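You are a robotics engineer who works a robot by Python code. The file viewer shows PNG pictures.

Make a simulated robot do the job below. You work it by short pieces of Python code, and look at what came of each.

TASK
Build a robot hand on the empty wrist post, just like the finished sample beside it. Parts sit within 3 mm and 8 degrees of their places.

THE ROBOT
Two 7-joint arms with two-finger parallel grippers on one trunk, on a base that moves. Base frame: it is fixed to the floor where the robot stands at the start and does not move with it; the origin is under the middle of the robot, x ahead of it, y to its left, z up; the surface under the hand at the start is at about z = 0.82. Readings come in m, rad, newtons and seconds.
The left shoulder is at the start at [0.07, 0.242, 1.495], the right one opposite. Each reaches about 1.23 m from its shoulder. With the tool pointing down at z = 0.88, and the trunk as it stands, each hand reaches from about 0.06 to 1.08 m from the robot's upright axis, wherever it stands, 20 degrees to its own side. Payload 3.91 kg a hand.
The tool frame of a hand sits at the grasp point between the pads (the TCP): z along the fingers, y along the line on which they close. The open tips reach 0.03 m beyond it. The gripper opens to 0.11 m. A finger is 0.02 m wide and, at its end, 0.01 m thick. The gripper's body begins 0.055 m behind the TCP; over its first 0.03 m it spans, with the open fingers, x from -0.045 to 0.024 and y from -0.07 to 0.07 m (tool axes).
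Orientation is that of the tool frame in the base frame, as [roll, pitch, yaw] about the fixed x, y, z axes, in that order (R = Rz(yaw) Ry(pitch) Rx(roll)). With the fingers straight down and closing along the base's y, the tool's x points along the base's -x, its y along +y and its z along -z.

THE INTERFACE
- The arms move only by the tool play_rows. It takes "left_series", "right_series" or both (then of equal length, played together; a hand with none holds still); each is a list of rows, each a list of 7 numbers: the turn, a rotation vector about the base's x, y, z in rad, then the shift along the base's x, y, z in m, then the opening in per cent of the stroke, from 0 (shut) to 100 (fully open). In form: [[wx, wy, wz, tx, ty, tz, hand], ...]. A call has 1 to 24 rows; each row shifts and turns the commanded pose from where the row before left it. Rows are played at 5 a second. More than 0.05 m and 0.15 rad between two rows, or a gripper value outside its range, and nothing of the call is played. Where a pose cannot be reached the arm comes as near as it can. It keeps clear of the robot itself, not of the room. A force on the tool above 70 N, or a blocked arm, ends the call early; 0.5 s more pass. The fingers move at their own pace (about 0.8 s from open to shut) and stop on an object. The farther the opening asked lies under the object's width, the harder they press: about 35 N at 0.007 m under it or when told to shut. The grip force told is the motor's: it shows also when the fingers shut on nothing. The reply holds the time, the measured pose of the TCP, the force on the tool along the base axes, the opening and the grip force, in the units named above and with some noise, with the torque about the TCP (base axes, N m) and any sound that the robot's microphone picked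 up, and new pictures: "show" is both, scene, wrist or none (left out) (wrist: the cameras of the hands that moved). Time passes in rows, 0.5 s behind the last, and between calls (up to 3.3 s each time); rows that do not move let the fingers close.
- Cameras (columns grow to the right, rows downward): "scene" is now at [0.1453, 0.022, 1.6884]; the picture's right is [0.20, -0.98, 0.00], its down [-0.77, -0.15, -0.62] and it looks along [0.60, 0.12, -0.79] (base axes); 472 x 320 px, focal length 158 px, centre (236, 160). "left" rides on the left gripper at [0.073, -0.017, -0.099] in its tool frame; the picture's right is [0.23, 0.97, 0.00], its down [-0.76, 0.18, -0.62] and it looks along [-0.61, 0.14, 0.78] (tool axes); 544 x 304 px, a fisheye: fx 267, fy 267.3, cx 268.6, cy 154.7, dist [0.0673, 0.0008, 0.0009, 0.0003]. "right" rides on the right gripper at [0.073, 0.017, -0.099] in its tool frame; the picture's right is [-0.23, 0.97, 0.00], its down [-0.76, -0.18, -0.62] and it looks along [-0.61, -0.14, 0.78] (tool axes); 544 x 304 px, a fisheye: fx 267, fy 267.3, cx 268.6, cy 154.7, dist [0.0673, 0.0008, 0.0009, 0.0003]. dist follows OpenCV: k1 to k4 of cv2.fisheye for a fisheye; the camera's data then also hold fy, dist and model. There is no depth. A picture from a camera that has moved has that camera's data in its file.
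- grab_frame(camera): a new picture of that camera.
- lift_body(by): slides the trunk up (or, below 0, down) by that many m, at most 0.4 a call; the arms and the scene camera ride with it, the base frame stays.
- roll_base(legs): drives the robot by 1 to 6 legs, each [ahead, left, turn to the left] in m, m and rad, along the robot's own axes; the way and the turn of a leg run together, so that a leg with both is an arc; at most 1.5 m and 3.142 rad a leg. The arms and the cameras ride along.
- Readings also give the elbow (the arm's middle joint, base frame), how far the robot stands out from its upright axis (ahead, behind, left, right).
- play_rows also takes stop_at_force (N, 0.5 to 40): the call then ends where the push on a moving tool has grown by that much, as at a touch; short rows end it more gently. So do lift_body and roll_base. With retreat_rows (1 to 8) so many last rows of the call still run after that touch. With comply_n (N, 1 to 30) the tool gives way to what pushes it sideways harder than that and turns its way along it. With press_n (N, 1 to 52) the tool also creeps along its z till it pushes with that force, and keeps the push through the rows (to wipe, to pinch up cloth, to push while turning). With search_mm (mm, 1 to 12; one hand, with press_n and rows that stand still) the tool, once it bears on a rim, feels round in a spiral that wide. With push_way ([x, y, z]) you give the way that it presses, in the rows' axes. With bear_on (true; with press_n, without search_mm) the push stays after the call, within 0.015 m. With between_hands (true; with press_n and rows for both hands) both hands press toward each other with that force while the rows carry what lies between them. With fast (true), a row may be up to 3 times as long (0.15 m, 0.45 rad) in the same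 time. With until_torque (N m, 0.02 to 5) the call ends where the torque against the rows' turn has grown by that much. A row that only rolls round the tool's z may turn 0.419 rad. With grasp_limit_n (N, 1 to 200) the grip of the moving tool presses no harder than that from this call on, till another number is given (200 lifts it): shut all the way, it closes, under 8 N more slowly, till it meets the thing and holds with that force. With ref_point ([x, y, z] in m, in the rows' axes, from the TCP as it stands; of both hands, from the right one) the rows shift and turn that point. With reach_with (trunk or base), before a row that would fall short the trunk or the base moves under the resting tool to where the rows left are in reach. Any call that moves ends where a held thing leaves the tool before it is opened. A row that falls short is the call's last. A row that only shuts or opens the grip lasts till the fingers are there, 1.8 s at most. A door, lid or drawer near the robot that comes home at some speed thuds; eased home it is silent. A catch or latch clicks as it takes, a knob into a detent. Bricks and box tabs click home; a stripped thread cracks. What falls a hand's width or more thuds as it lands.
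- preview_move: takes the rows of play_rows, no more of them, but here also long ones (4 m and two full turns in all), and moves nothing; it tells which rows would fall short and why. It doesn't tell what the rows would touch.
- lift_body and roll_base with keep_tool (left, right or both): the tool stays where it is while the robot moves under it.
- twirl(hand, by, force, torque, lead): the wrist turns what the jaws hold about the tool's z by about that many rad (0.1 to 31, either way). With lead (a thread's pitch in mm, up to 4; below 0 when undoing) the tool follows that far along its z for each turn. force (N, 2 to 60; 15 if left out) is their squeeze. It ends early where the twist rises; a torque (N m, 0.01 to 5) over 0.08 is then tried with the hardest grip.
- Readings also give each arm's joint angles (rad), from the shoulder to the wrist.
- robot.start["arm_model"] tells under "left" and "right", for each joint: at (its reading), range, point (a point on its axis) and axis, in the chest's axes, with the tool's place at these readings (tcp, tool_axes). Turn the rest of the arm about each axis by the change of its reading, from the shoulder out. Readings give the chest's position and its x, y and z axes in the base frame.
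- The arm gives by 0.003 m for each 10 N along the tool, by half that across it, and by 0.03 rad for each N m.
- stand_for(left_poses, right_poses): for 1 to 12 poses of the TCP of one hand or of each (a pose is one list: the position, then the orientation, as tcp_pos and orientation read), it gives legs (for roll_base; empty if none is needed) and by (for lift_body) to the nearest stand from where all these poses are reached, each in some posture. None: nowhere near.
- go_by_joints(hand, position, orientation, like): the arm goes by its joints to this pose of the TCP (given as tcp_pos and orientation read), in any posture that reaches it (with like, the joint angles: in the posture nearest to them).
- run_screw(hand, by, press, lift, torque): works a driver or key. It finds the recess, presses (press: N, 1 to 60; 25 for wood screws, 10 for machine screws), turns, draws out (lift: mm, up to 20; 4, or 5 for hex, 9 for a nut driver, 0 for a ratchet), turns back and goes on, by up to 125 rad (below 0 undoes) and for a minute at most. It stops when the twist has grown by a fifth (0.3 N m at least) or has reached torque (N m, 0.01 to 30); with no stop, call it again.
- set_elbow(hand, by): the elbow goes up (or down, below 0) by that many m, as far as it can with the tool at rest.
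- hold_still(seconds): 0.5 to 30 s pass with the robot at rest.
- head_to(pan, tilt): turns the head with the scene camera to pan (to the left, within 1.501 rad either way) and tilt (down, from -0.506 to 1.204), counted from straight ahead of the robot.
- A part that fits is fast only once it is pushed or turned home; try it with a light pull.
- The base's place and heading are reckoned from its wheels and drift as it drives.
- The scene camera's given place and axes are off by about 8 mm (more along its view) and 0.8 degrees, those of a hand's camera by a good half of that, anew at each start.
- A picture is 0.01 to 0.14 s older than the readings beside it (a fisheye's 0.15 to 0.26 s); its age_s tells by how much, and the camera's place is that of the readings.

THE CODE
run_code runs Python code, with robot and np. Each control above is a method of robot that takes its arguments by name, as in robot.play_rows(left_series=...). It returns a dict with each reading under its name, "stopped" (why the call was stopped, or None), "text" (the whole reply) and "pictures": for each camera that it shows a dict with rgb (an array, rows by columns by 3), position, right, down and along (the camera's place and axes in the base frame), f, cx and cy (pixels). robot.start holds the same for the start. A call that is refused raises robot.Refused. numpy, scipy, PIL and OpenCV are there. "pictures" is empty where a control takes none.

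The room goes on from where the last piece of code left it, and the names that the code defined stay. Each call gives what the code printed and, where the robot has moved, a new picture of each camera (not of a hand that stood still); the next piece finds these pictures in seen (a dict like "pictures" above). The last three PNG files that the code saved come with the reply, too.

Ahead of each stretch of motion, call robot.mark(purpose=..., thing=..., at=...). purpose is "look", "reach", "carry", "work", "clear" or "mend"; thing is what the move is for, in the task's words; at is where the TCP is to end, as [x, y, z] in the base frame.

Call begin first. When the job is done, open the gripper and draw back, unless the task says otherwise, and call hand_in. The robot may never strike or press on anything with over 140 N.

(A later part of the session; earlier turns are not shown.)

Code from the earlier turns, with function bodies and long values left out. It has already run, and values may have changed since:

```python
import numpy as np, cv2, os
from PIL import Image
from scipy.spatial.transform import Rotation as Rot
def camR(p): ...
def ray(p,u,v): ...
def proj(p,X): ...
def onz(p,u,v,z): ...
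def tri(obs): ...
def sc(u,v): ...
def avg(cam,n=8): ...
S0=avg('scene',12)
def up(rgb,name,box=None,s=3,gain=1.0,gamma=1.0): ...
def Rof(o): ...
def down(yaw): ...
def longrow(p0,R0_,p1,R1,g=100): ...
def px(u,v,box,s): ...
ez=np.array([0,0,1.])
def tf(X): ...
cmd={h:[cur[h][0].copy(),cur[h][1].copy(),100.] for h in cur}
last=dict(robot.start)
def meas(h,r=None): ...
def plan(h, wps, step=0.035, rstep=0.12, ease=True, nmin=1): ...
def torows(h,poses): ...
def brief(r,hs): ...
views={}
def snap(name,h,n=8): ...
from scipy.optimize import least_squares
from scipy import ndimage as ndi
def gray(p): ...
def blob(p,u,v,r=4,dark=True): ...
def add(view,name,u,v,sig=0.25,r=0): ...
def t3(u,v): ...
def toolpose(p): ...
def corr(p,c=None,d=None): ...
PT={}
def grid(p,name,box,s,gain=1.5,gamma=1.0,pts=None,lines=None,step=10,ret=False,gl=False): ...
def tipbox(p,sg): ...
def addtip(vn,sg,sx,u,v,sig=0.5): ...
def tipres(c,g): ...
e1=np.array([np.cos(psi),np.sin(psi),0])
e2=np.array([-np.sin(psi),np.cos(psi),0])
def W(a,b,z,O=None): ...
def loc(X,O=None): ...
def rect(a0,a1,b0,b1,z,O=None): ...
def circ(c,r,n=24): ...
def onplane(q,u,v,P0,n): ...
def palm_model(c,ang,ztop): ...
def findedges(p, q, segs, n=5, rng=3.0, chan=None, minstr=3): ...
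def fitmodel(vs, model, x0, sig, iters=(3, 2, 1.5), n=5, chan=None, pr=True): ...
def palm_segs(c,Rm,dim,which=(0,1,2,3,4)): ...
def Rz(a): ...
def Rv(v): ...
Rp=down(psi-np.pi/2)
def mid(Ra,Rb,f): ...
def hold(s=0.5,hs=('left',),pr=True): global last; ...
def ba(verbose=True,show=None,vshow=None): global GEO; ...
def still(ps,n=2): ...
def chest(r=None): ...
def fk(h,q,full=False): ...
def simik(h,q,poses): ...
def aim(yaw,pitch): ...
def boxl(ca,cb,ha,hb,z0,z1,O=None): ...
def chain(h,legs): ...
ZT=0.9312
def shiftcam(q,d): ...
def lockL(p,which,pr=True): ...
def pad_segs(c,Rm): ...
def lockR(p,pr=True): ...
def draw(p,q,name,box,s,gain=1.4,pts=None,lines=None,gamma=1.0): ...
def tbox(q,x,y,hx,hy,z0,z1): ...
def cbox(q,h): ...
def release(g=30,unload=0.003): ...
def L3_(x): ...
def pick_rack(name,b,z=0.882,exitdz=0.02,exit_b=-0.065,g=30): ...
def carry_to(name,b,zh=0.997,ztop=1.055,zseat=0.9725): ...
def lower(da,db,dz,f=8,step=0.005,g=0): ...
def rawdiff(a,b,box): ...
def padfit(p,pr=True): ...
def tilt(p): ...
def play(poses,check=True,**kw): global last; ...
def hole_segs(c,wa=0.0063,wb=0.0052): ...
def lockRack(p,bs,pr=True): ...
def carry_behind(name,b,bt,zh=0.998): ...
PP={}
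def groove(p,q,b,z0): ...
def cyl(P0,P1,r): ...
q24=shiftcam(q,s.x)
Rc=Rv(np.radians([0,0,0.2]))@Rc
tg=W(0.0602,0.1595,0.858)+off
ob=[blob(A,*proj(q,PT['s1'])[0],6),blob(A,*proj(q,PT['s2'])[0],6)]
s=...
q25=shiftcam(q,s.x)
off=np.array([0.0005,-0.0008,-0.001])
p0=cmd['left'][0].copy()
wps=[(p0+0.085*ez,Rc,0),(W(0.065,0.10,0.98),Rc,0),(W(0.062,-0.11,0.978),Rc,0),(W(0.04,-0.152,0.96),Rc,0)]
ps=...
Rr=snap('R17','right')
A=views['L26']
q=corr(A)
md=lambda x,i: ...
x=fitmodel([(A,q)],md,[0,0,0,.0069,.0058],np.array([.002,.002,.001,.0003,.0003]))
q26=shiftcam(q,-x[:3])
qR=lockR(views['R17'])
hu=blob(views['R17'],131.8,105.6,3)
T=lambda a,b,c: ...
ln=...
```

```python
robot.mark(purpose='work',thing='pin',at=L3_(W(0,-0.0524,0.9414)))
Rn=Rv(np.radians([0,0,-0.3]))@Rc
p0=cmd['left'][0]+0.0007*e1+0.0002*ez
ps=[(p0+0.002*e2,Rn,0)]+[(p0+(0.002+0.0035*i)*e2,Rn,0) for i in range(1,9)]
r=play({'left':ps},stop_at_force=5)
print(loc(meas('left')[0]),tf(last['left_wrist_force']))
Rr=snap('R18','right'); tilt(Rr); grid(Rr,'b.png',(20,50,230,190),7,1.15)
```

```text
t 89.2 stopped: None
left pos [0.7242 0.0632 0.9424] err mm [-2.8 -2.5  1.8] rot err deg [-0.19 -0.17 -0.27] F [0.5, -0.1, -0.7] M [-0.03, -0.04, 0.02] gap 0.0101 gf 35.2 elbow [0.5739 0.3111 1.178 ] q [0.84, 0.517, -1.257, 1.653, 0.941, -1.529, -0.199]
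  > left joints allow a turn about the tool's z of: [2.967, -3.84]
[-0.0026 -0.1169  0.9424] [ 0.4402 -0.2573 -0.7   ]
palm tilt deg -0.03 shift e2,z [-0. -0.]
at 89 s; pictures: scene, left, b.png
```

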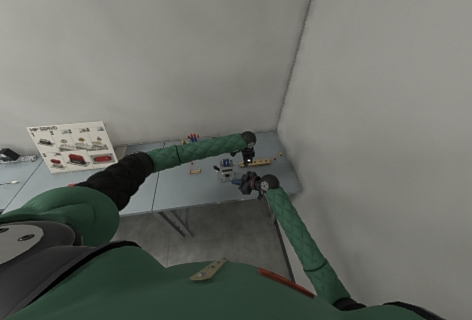

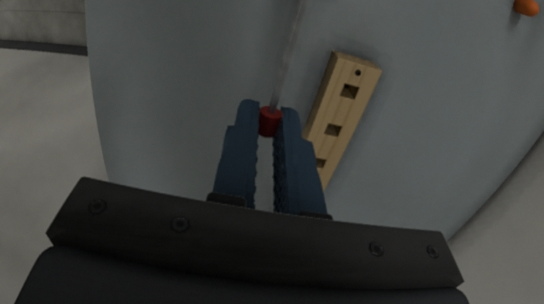

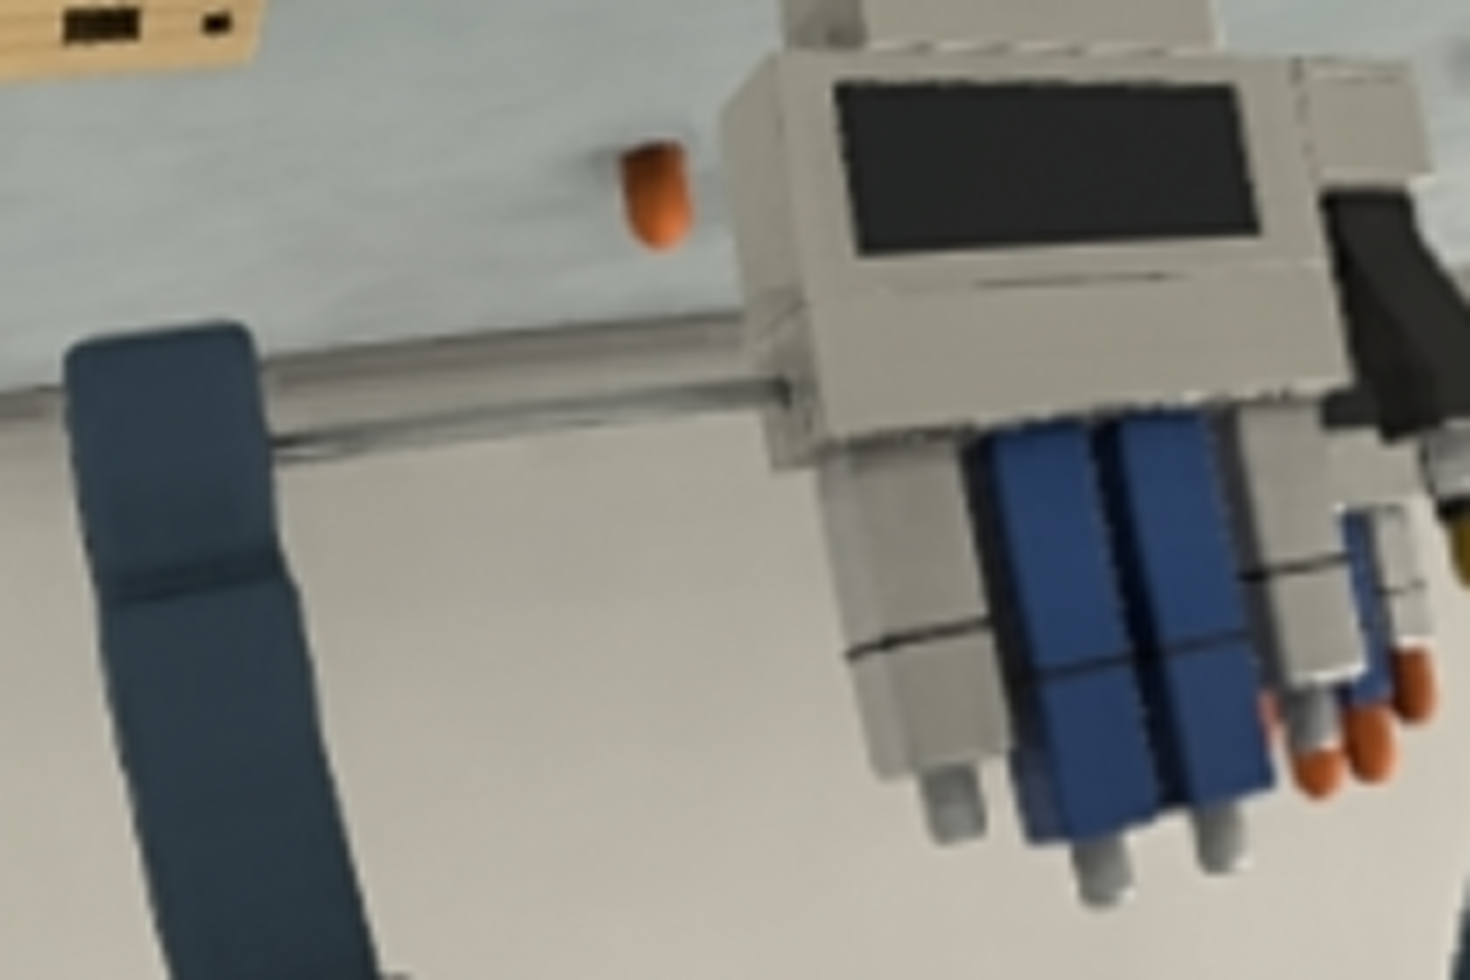

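```python
p0=cmd['left'][0].copy()
ps=[(p0+0.005*i*e2,Rn,0) for i in range(1,13)]
r=play({'left':ps},stop_at_force=7)
print(loc(meas('left')[0]),tf(last['left_wrist_force']))
Rr=snap('R19','right'); tilt(Rr); grid(Rr,'b.png',(60,50,250,190),7,1.15)
A=snap('L27','left'); print(loc(toolpose(A)[0])); grid(A,'a.png',(200,0,360,160),7,1.6)
```

```text
t 92.0 stopped: None
left pos [0.7067 0.1214 0.9433] err mm [-0.8 -1.   2.7] rot err deg [-0.19 -0.17 -0.27] F [-0.1, 0.0, 0.8] M [-0.03, -0.02, -0.01] gap 0.0101 gf 34.7 elbow [0.5617 0.3652 1.1884] q [0.812, 0.621, -1.239, 1.73, 0.951, -1.513, -0.223]
  > left joints allow a turn about the tool's z of: [2.967, -4.014]
[-0.0002 -0.0561  0.9433] [-0.0946  0.0326  0.8   ]
palm tilt deg 0.08 shift e2,z [0.3  0.03]
[-0.0005 -0.0558  0.9437]
at 92 s; pictures: scene, left, b.png, a.png
```

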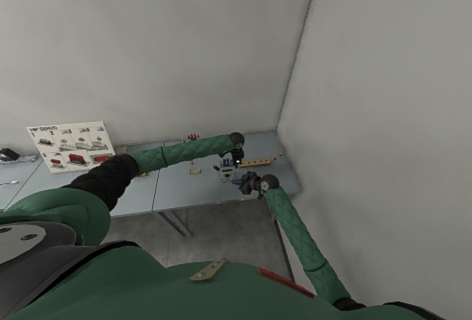

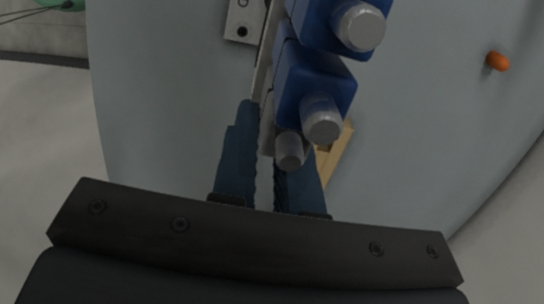

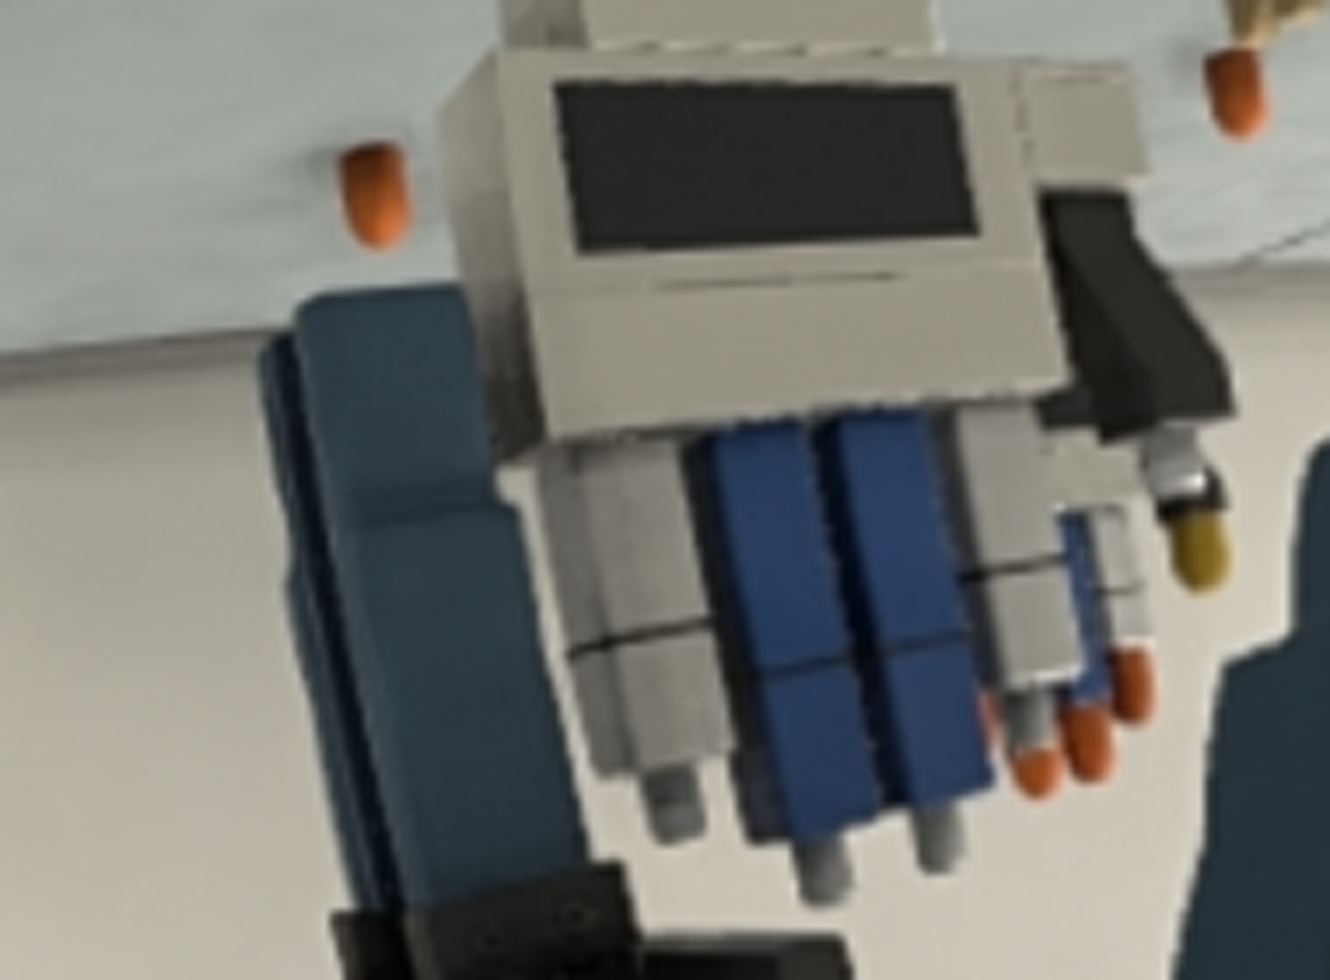

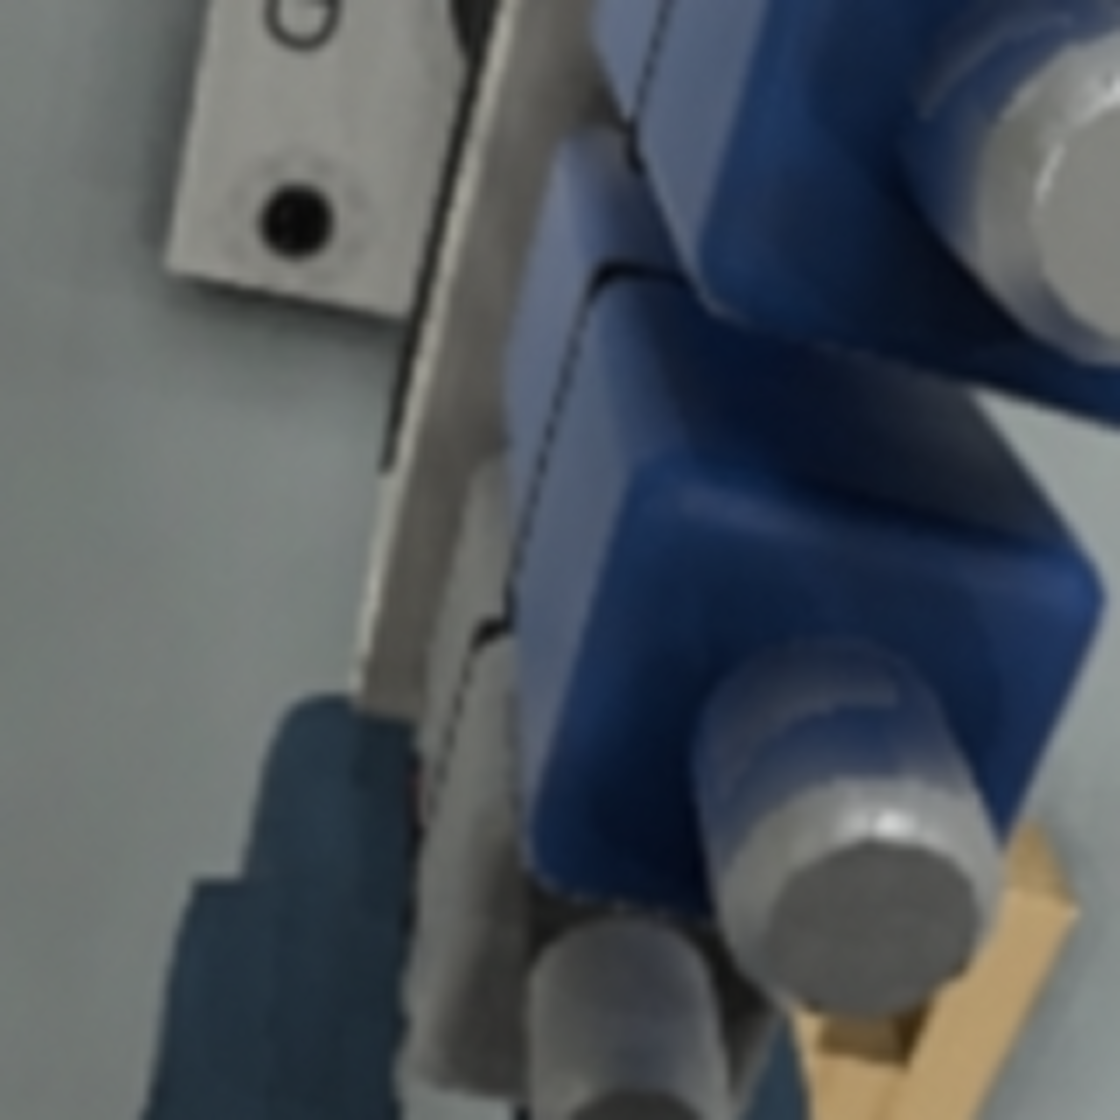

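```python
p0=cmd['left'][0].copy()
ps=[(p0+d*e2,Rn,0) for d in (0.002,0.0035,0.005,0.006,0.006)]
r=play({'left':ps},stop_at_force=10)
print(loc(meas('left')[0]),tf(last['left_wrist_force']))
Rr=snap('R20','right'); tilt(Rr); grid(Rr,'b.png',(60,50,250,190),7,1.15)
```

```text
t 93.2 stopped: None
left pos [0.7053 0.126  0.9426] err mm [-0.2 -2.1  2. ] rot err deg [-0.23 -0.24 -0.27] F [0.9, -4.6, 1.0] M [-0.08, -0.02, -0.04] gap 0.0101 gf 34.9 elbow [0.5577 0.3706 1.1884] q [0.808, 0.632, -1.236, 1.735, 0.953, -1.508, -0.227]
  > left joints allow a turn about the tool's z of: [2.967, -4.014]
[ 0.     -0.0513  0.9426] [-0.6466 -4.6424  1.    ]
palm tilt deg -0.19 shift e2,z [ 0.44 -0.  ]
at 93 s; pictures: scene, left, b.png
```

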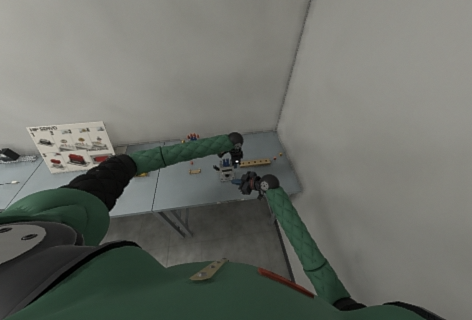

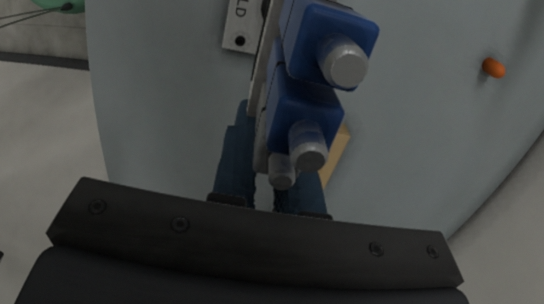

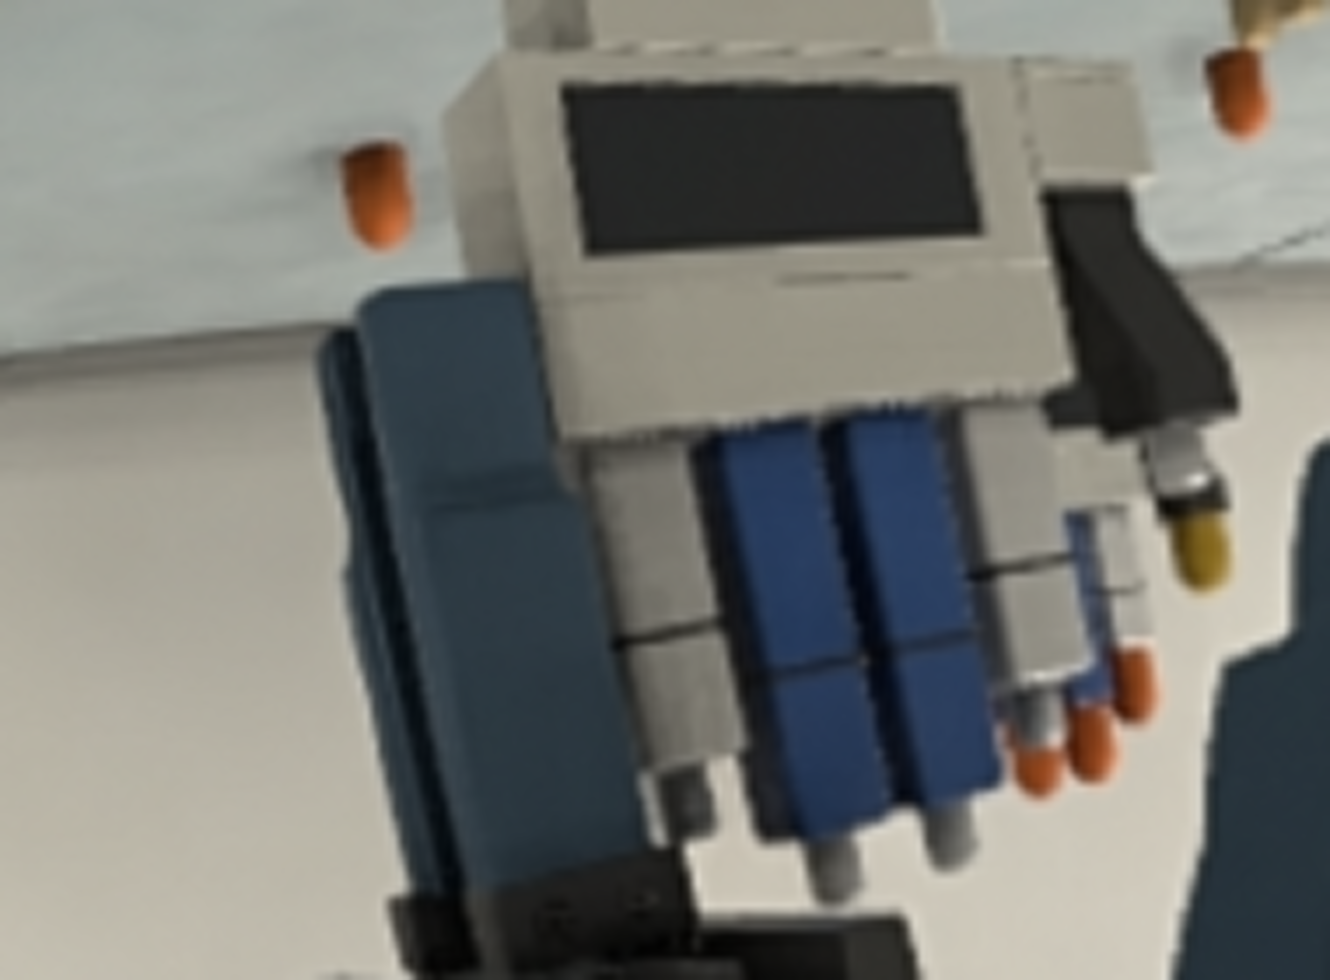

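```python
p0=cmd['left'][0].copy()
ps=[(p0+d*e2,Rn,0) for d in (0.001,0.002,0.0025,0.0025)]
r=play({'left':ps})
print(loc(meas('left')[0]),tf(last['left_wrist_force']))
Rr=snap('R21','right'); tilt(Rr); grid(Rr,'b.png',(60,50,250,190),7,1.15)
```

```text
t 94.1 stopped: None
left pos [0.7044 0.1257 0.9447] err mm [-0.3 -4.8  4.1] rot err deg [-0.55 -0.35 -0.21] F [3.3, -7.4, 3.5] M [-0.17, -0.08, 0.01] gap 0.0101 gf 35.7 elbow [0.5578 0.3754 1.1875] q [0.806, 0.635, -1.234, 1.74, 0.953, -1.503, -0.229]
  > left joints allow a turn about the tool's z of: [2.967, -4.014]
[-0.0009 -0.0513  0.9447] [ 0.711  -8.0712  3.5   ]
palm tilt deg -1.63 shift e2,z [0.01 0.5 ]
at 94 s; pictures: scene, b.png
```

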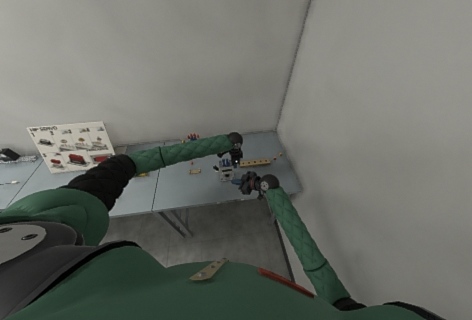

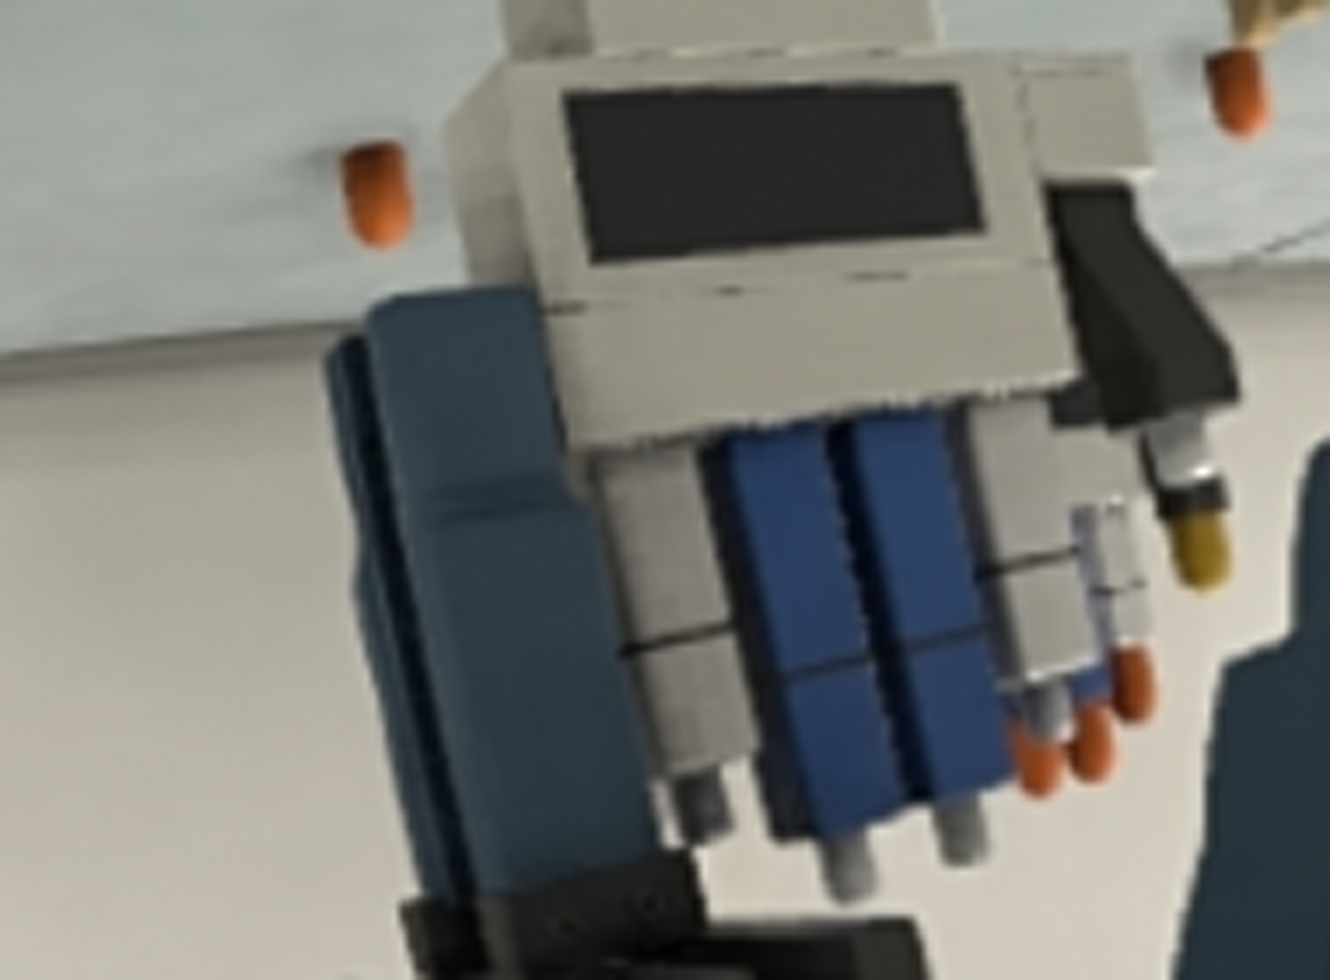

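```python
def colmask(p,kind):
    a=p['rgb']; r,g,b=a[...,0],a[...,1],a[...,2]; s=r+g+b+1e-6
    return (r-b)/s
def capfit(obs,X0,r0=0.007,h0=0.022,zb=0.818,sig=(.01,.01,.002,.002,.003),pr=True,axis=None):
    # capsule silhouette fit; obs: list of (view,cam)
    def outline(q,x):
        c=np.array([x[0],x[1],x[2]]); r,h=x[3],x[4]
        th=np.linspace(0,2*np.pi,48,endpoint=False); P=[c+r*np.stack([np.cos(th),np.sin(th),0*th],1)]
        for el in np.linspace(0,np.pi/2,10): P.append(c+np.stack([r*np.cos(el)*np.cos(th),r*np.cos(el)*np.sin(th),0*th+h-r+r*np.sin(el)],1))
        return proj(q,np.concatenate(P))
    x0=np.array([X0[0],X0[1],zb,r0,h0]); dirs=np.stack([np.cos(np.linspace(0,2*np.pi,24,endpoint=False)),np.sin(np.linspace(0,2*np.pi,24,endpoint=False))],1)
    sup=[]
    for p,q in obs:
        uv=outline(q,x0); c=uv.mean(0); rad=np.abs(uv-c).max()+12
        b=[int(max(0,c[0]-rad)),int(max(0,c[1]-rad)),int(min(544,c[0]+rad)),int(min(304,c[1]+rad))]
        a=p['rgb'][b[1]:b[3],b[0]:b[2]]; m=(a[...,0]-a[...,2]).astype(np.float32); n=m/(a.sum(2)+1)
        S=6; mu=cv2.resize(n.astype(np.float32),None,fx=S,fy=S,interpolation=cv2.INTER_CUBIC)
        lab,k=ndi.label(mu>0.5*(np.percentile(mu,99.5)*0.85+np.percentile(mu,20)))
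        cen=np.array(ndi.center_of_mass(lab>0,lab,range(1,k+1)))[:,::-1]; cen=(cen+.5)/S-.5+b[:2]; sz=ndi.sum(lab>0,lab,range(1,k+1))
        i=np.argmin(np.linalg.norm(cen-c,axis=1)+1e3*(sz<S*S*12)); yy,xx=np.nonzero(lab==i+1); pts=(np.stack([xx,yy],1)+.5)/S-.5+b[:2]
        sup.append((pts@dirs.T).max(0))
    def f(x): return np.concatenate([((outline(q,x)@dirs.T).max(0)-s)/0.5 for (p,q),s in zip(obs,sup)]+[(x-x0)/np.array(sig)])
    s=least_squares(f,x0,x_scale=.001,loss='soft_l1')
    if pr: print(np.round(loc(s.x[:3]),4),'r %.4f h %.4f rms %.2f'%(s.x[3],s.x[4],0.5*np.sqrt(np.mean(s.fun[:-5]**2))))
    return s.x
V=lambda k:(views[k],corr(views[k]))
CAP={}
CAP['Y']=capfit([V('L18'),V('R0'),V('R1')],[0.928,-0.166],0.0085)
CAP['4']=capfit([V('L18'),V('R0'),V('R1')],[0.884,-0.127])
CAP['3']=capfit([V('L1'),V('L10'),V('L12'),V('L17'),V('L20'),V('R3')],[0.885,0.25])
CAP['2']=capfit([V('L0'),V('L1'),V('L2'),V('L24'),V('L25')],[0.74,0.433])
CAP['1']=capfit([V('L0'),V('L1'),V('L2')],[0.76,0.60])
grid(views['L18'],'a.png',(0,100,544,304),3,1.8)
grid(views['L5'],'b.png',(0,120,200,304),5,1.8)
```

```text
[ 0.1215 -0.4042  0.8128] r 0.0095 h 0.0249 rms 0.20
[ 0.0911 -0.3507  0.8141] r 0.0079 h 0.0228 rms 0.11
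[0.2125 0.0134 0.8188] r 0.0073 h 0.0225 rms 0.46
[0.1324 0.229  0.8204] r 0.0075 h 0.0222 rms 1.00
[0.2067 0.3821 0.8194] r 0.0068 h 0.0216 rms 0.15
at 94 s; pictures: a.png, b.png
```

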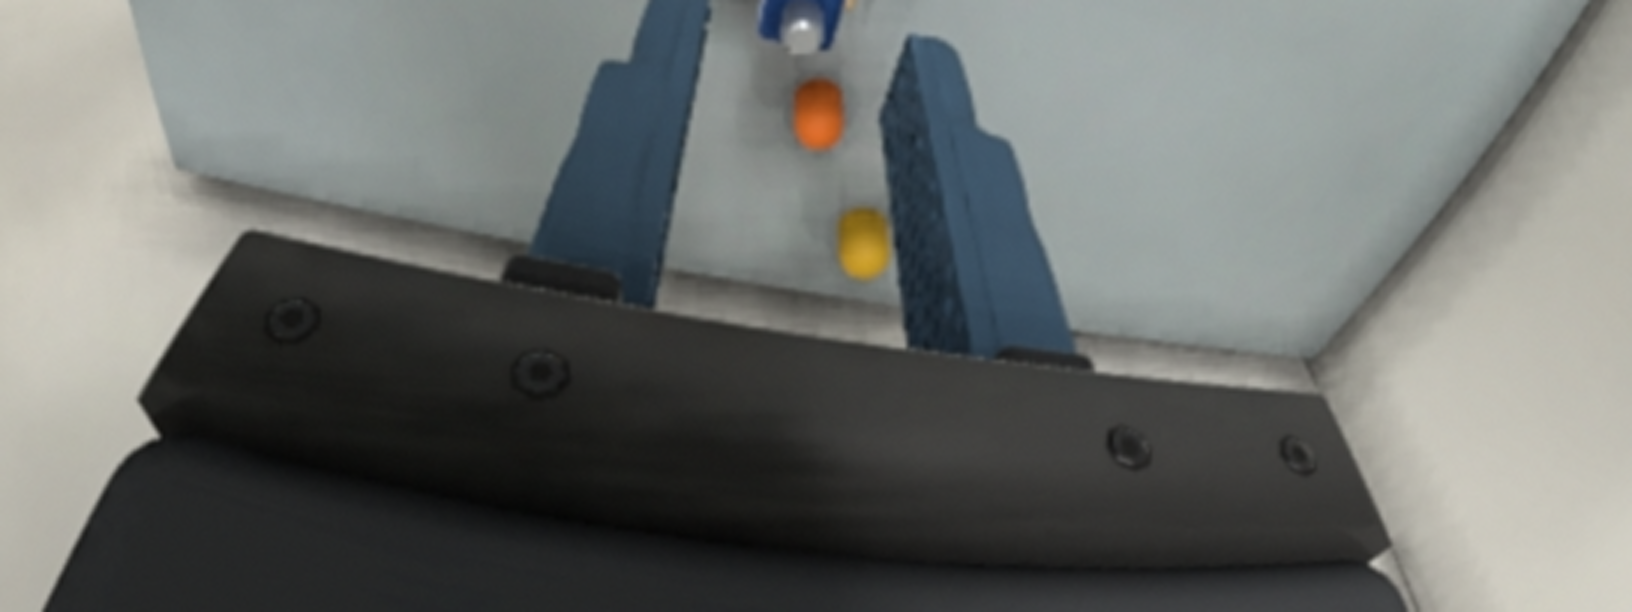

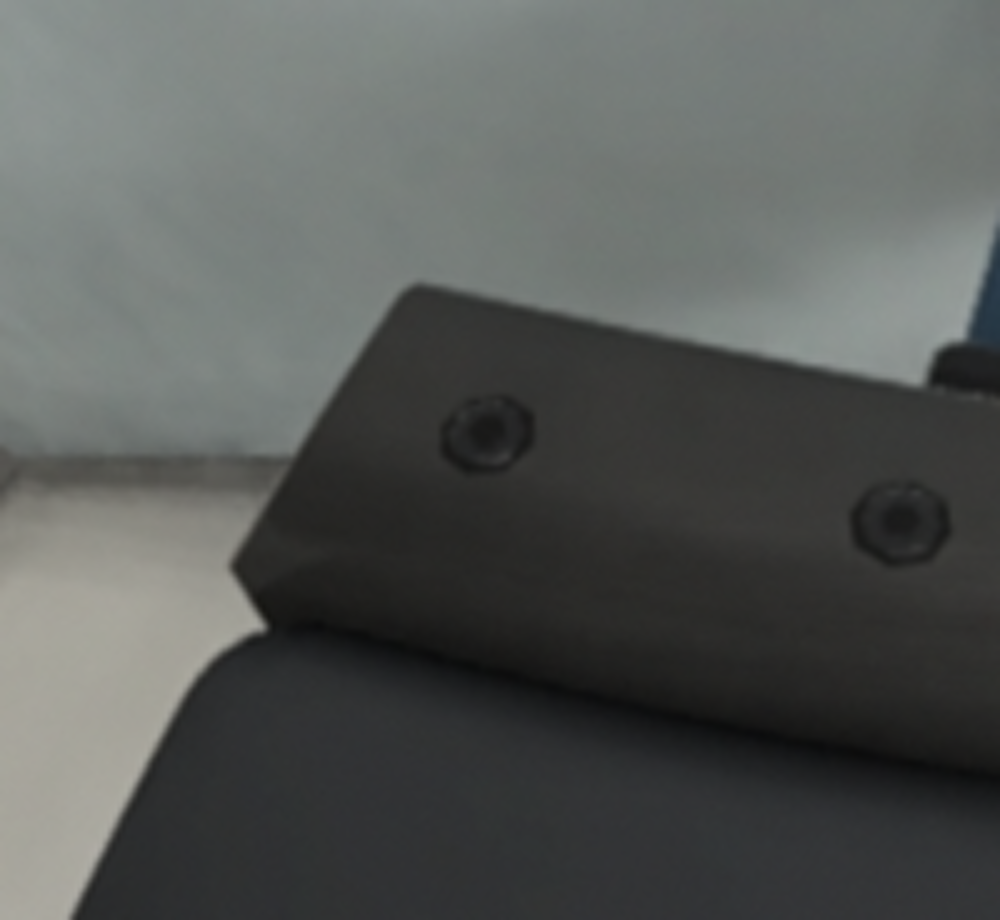

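```python
q18=corr(views['L18']); cL0=corr(views['L0'])
for a in ((760,285),(1200,345),(300,200),(178,165),(1308,358)): print('edge',loc(onz(q18,*px(*a,(0,100),3),0.817)))
def vplane(q,uv):
    d=ray(q,*uv); n=np.cross(d,ez); n/=np.linalg.norm(n); return n[:2],n@q['position']
pl=[vplane(q18,px(1440,540,(0,100),3)),vplane(cL0,px(0,1385,(0,0),6)),vplane(S0,px(445,0,(200,0),4)),vplane(S0,px(345,380,(200,0),4))]
X=np.linalg.lstsq(np.array([p[0] for p in pl]),np.array([p[1] for p in pl]),rcond=None)[0]; print('corner',loc([X[0],X[1],1]))
for k in ('Y','4'): CAP[k]=capfit([V('L18'),V('R0'),V('R1')],CAP[k][:2],CAP[k][3],zb=0.817,sig=(.01,.01,.0003,.002,.003))
lean=np.radians(12); Rt=Rv(-lean*e1)@Rc; print(tf(Rt[:,2]))
tipY=np.array([CAP['Y'][0],CAP['Y'][1],0.817+0.006]); tgY=tipY-0.03*Rt[:,2]
p0=cmd['left'][0]
ps=plan('left',[(p0-0.04*e2+0.01*ez,Rn,35),(W(0.06,-0.25,0.96),mid(Rn,Rt,.6),40),(tgY+0.07*ez+0.03*e2,Rt,40),(tgY,Rt,40)])
print(robot.preview_move(left_series=torows('left',ps))['text'])
for q_,pts in simik('left',last['left_joint angles'],ps)[::3]+simik('left',last['left_joint angles'],ps)[-1:]: print(np.round(q_,2),loc(pts[3]),loc(pts[5]))
```

```text
edge [ 0.0892 -0.4413  0.817 ]
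edge [ 0.3005 -0.4399  0.817 ]
edge [-0.106  -0.4427  0.817 ]
edge [-0.1666 -0.4381  0.817 ]
edge [ 0.3732 -0.4405  0.817 ]
corner [ 0.3822 -0.4314  1.    ]
[ 0.1212 -0.4038  0.8141] r 0.0097 h 0.0243 rms 0.33
[ 0.091  -0.3505  0.8153] r 0.0080 h 0.0218 rms 0.18
[-0.0033 -0.2068 -0.9784]
every row is in reach
[ 0.81  0.61 -1.24  1.69  0.96 -1.51 -0.24] [-0.1468  0.4156  1.1876] [ 0.0015 -0.0595  1.1337]
[ 0.86  0.47 -1.23  1.56  0.97 -1.5  -0.25] [-0.1307  0.339   1.1815] [ 0.0224 -0.1361  1.1438]
[ 0.91  0.32 -1.21  1.36  0.98 -1.44 -0.31] [-0.1224  0.2536  1.1839] [ 0.055  -0.2131  1.1479]
[ 0.95  0.14 -1.2   1.06  0.99 -1.32 -0.42] [-0.1284  0.1572  1.1932] [ 0.096  -0.2851  1.1255]
[ 0.98 -0.07 -1.18  0.65  1.01 -1.17 -0.59] [-0.1575  0.0493  1.2096] [ 0.1219 -0.3431  1.0736]
[ 0.99 -0.18 -1.17  0.41  1.03 -1.08 -0.71] [-0.1825 -0.0056  1.2215] [ 0.1219 -0.3582  1.0383]
at 94 s; pictures: scene
```

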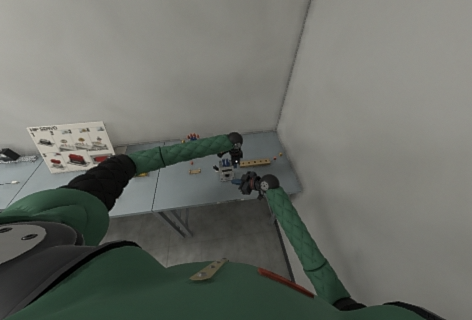

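```python
robot.mark(purpose='clear',thing='pin',at=L3_(W(0,-0.095,0.955)))
p0=cmd['left'][0].copy()
p1=p0-0.0032*e2
r=play({'left':[(p1,Rn,0),(p1,Rn,30),(p1-0.012*e2,Rn,30),(p1-0.03*e2+0.005*ez,Rn,32),(p1-0.045*e2+0.012*ez,Rn,34)]})
Rr=snap('R22','right'); tilt(Rr); qR=lockR(Rr)
ln=cyl(W(0,-0.0562,0.9218),W(0,-0.0422,0.9218),0.006)
a=draw(Rr,qR,None,(95,80,160,135),12,1.15); b=draw(Rr,qR,None,(95,80,160,135),12,1.15,lines=ln)
Image.fromarray(np.hstack([a,b])).save('a.png'); grid(Rr,'b.png',(60,20,260,200),6,1.15)
```

```text
t 95.9 stopped: None
left pos [0.72   0.0853 0.9539] err mm [-0.4  0.4  1.3] rot err deg [-0.32 -0.15 -0.21] F [0.2, 0.3, -0.2] M [0.02, -0.01, 0.01] gap 0.0373 gf 0.1 elbow [0.5695 0.3323 1.1855] q [0.84, 0.56, -1.25, 1.695, 0.955, -1.534, -0.202]
  > left joints allow a turn about the tool's z of: [2.967, -4.014]
palm tilt deg 0.32 shift e2,z [0.47 0.02]
n [36] rms px 0.17 sd [0.39 0.43 0.18]
pad seen off by (e1,e2,z) mm [-0.29  2.67  0.86]
at 96 s; pictures: scene, left, a.png, b.png
```

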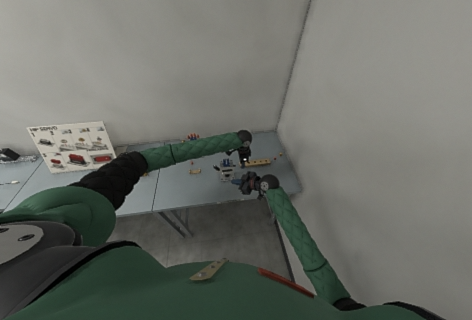

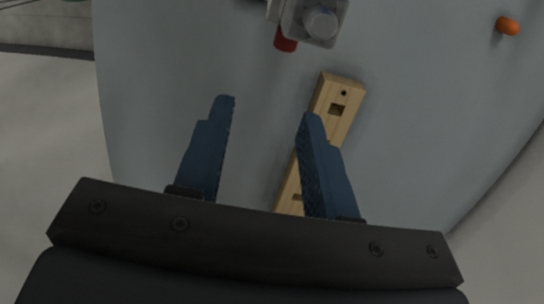

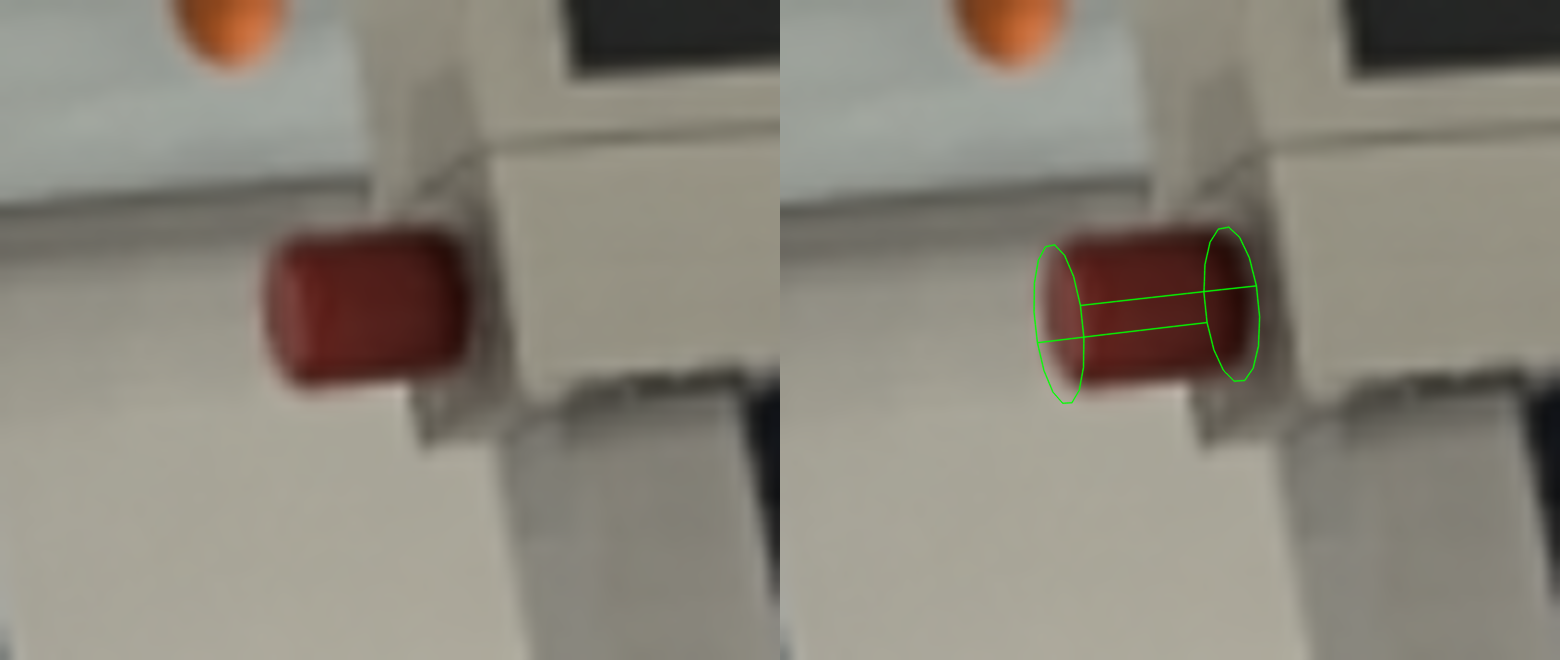

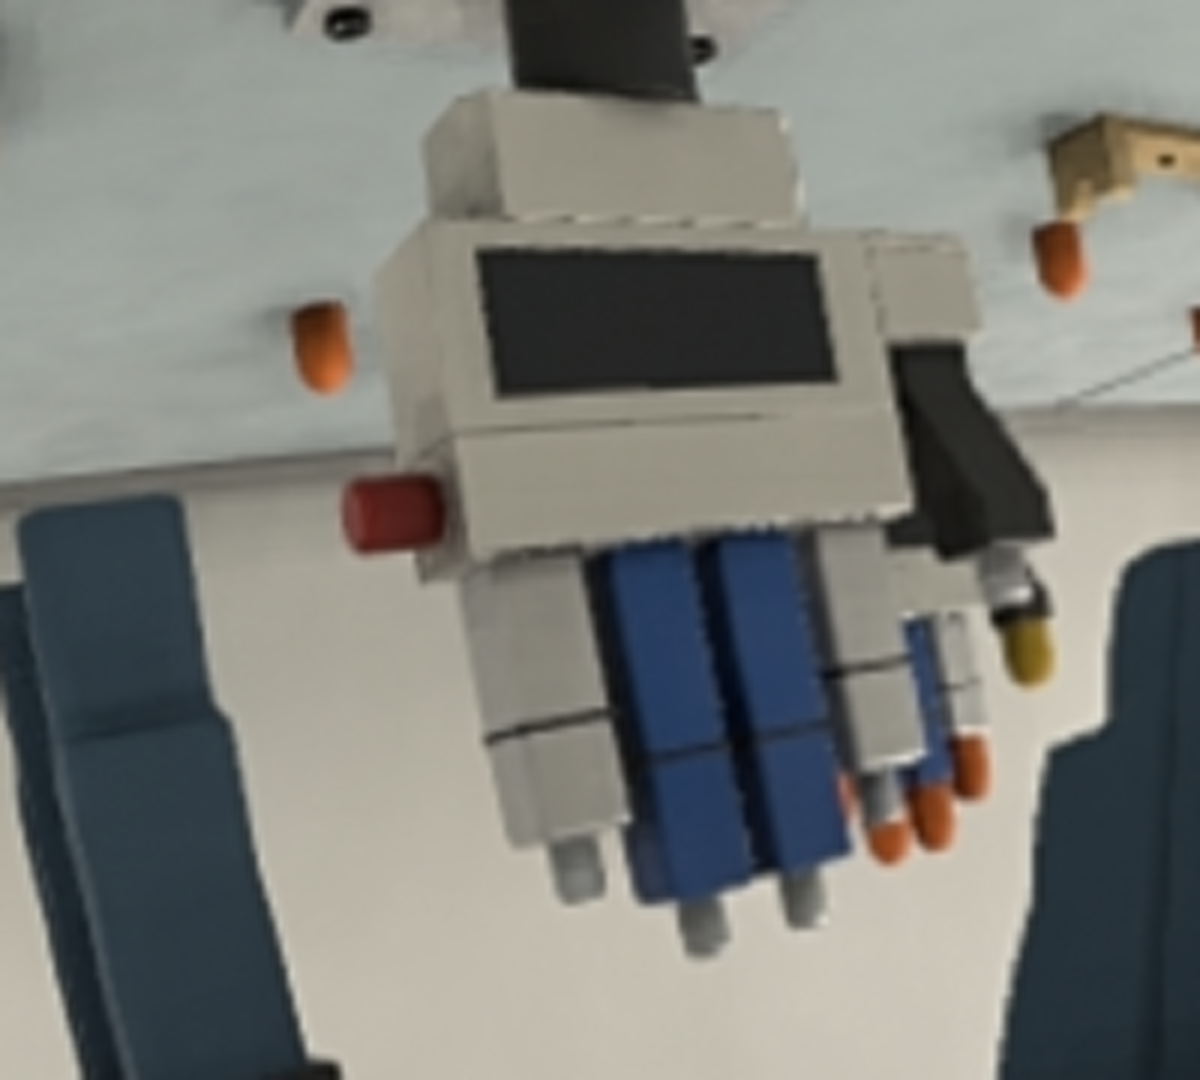

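```python
lean=np.radians(16); Rt=Rv(-lean*e1)@Rn
tipY=np.array([CAP['Y'][0],CAP['Y'][1],0.823]); tgY=tipY-0.03*Rt[:,2]
robot.mark(purpose='reach',thing='yellow cap',at=L3_(tgY))
off=np.array([0.001,0.0005,-0.001])
ps=plan('left',[(W(0.06,-0.25,0.96),mid(Rn,Rt,.7),38),(tgY+0.07*ez+0.035*e2+off,Rt,38),(tgY+0.035*ez+0.012*e2+off,Rt,38)])
r=play({'left':still(ps,3)})
A=snap('L28','left'); q=corr(A); print(loc(q['T']),np.degrees(Rot.from_matrix(q['RT']@Rt.T).as_rotvec()))
xY=capfit([(A,q)],CAP['Y'][:2],0.009,0.024,zb=0.817,sig=(.01,.01,.001,.002,.003))
x4=capfit([(A,q)],CAP['4'][:2],0.0075,0.022,zb=0.817,sig=(.01,.01,.001,.002,.003))
grid(A,'a.png',(150,0,400,220),5,1.6,lines=[circ(xY[:3],xY[3]),circ(x4[:3],x4[3])])
```

```text
t 99.7 stopped: None
left pos [ 0.93   -0.1497  0.8885] err mm [ 0.9 -1.6  2.7] rot err deg [-0.06 -0.16  0.18] F [-0.5, 1.1, -0.1] M [0.02, 0.01, -0.03] gap 0.0416 gf 0.1 elbow [0.5551 0.0227 1.1912] q [0.951, -0.014, -1.155, 0.768, 1.0, -1.14, -0.567]
  > left joints allow a turn about the tool's z of: [2.443, -3.665]
[ 0.124  -0.3833  0.8871] [-0.0293 -0.1663  0.2931]
[ 0.1227 -0.4022  0.817 ] r 0.0093 h 0.0245 rms 0.12
[ 0.0919 -0.3518  0.817 ] r 0.0084 h 0.0183 rms 1.83
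at 100 s; pictures: scene, left, a.png
```

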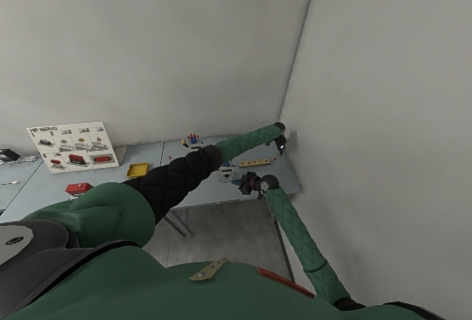

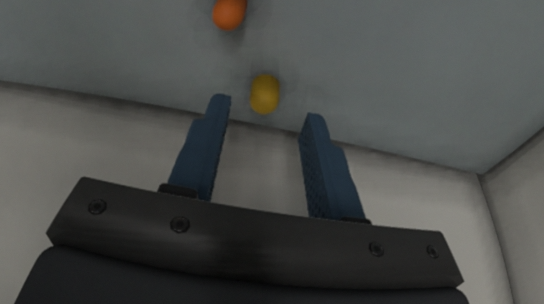

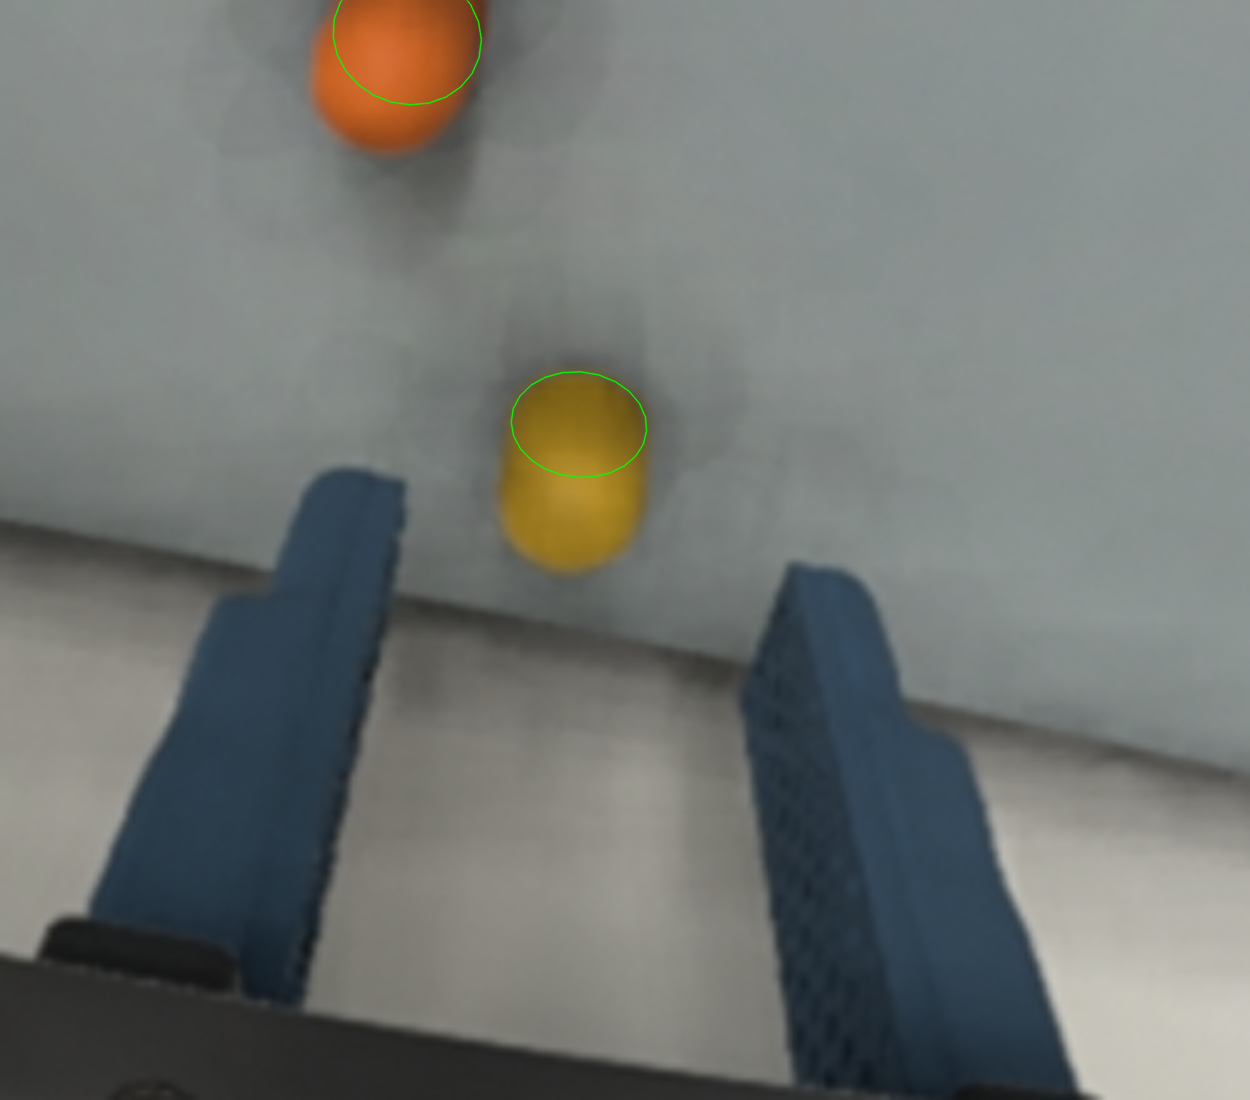

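```python
tip=np.array([xY[0],xY[1],0.8225])-0.001*e2; tg=cmd['left'][0]+(tip-0.03*q['RT'][:,2]-q['T'])
ps=plan('left',[(tg+0.015*ez,Rt,34),(tg,Rt,30)],step=0.006,ease=False)
r=play({'left':ps},stop_at_force=6)
if not r['stopped']: r=play({'left':[(tg,Rt,0)]})
A=snap('L29','left'); q=corr(A); print(loc(q['T']),loc(q['T']+0.03*q['RT'][:,2]))
grid(A,'a.png',(190,0,370,200),6,1.8)
```

```text
t 102.0 stopped: None
left pos [ 0.9304 -0.1587  0.852 ] err mm [-1.3  0.8  2. ] rot err deg [ 0.12 -0.33  0.12] F [0.8, 0.0, 1.1] M [0.02, 0.02, 0.04] gap 0.0331 gf 0.1 elbow [ 0.5411 -0.0105  1.1913] q [0.942, -0.08, -1.148, 0.63, 1.0, -1.077, -0.634]
  > left joints allow a turn about the tool's z of: [2.269, -3.665]
t 102.6 stopped: None
left pos [ 0.9311 -0.1575  0.8525] err mm [-0.6  2.   2.5] rot err deg [ 0.19 -0.19  0.09] F [-0.8, 0.1, -0.2] M [-0.01, 0.02, -0.02] gap 0.0176 gf 35.3 elbow [ 0.5358 -0.011   1.1935] q [0.944, -0.08, -1.148, 0.627, 1.0, -1.079, -0.635]
  > left joints allow a turn about the tool's z of: [2.269, -3.665]
[ 0.1225 -0.3946  0.8532] [ 0.1225 -0.4028  0.8244]
at 103 s; pictures: scene, left, a.png
```

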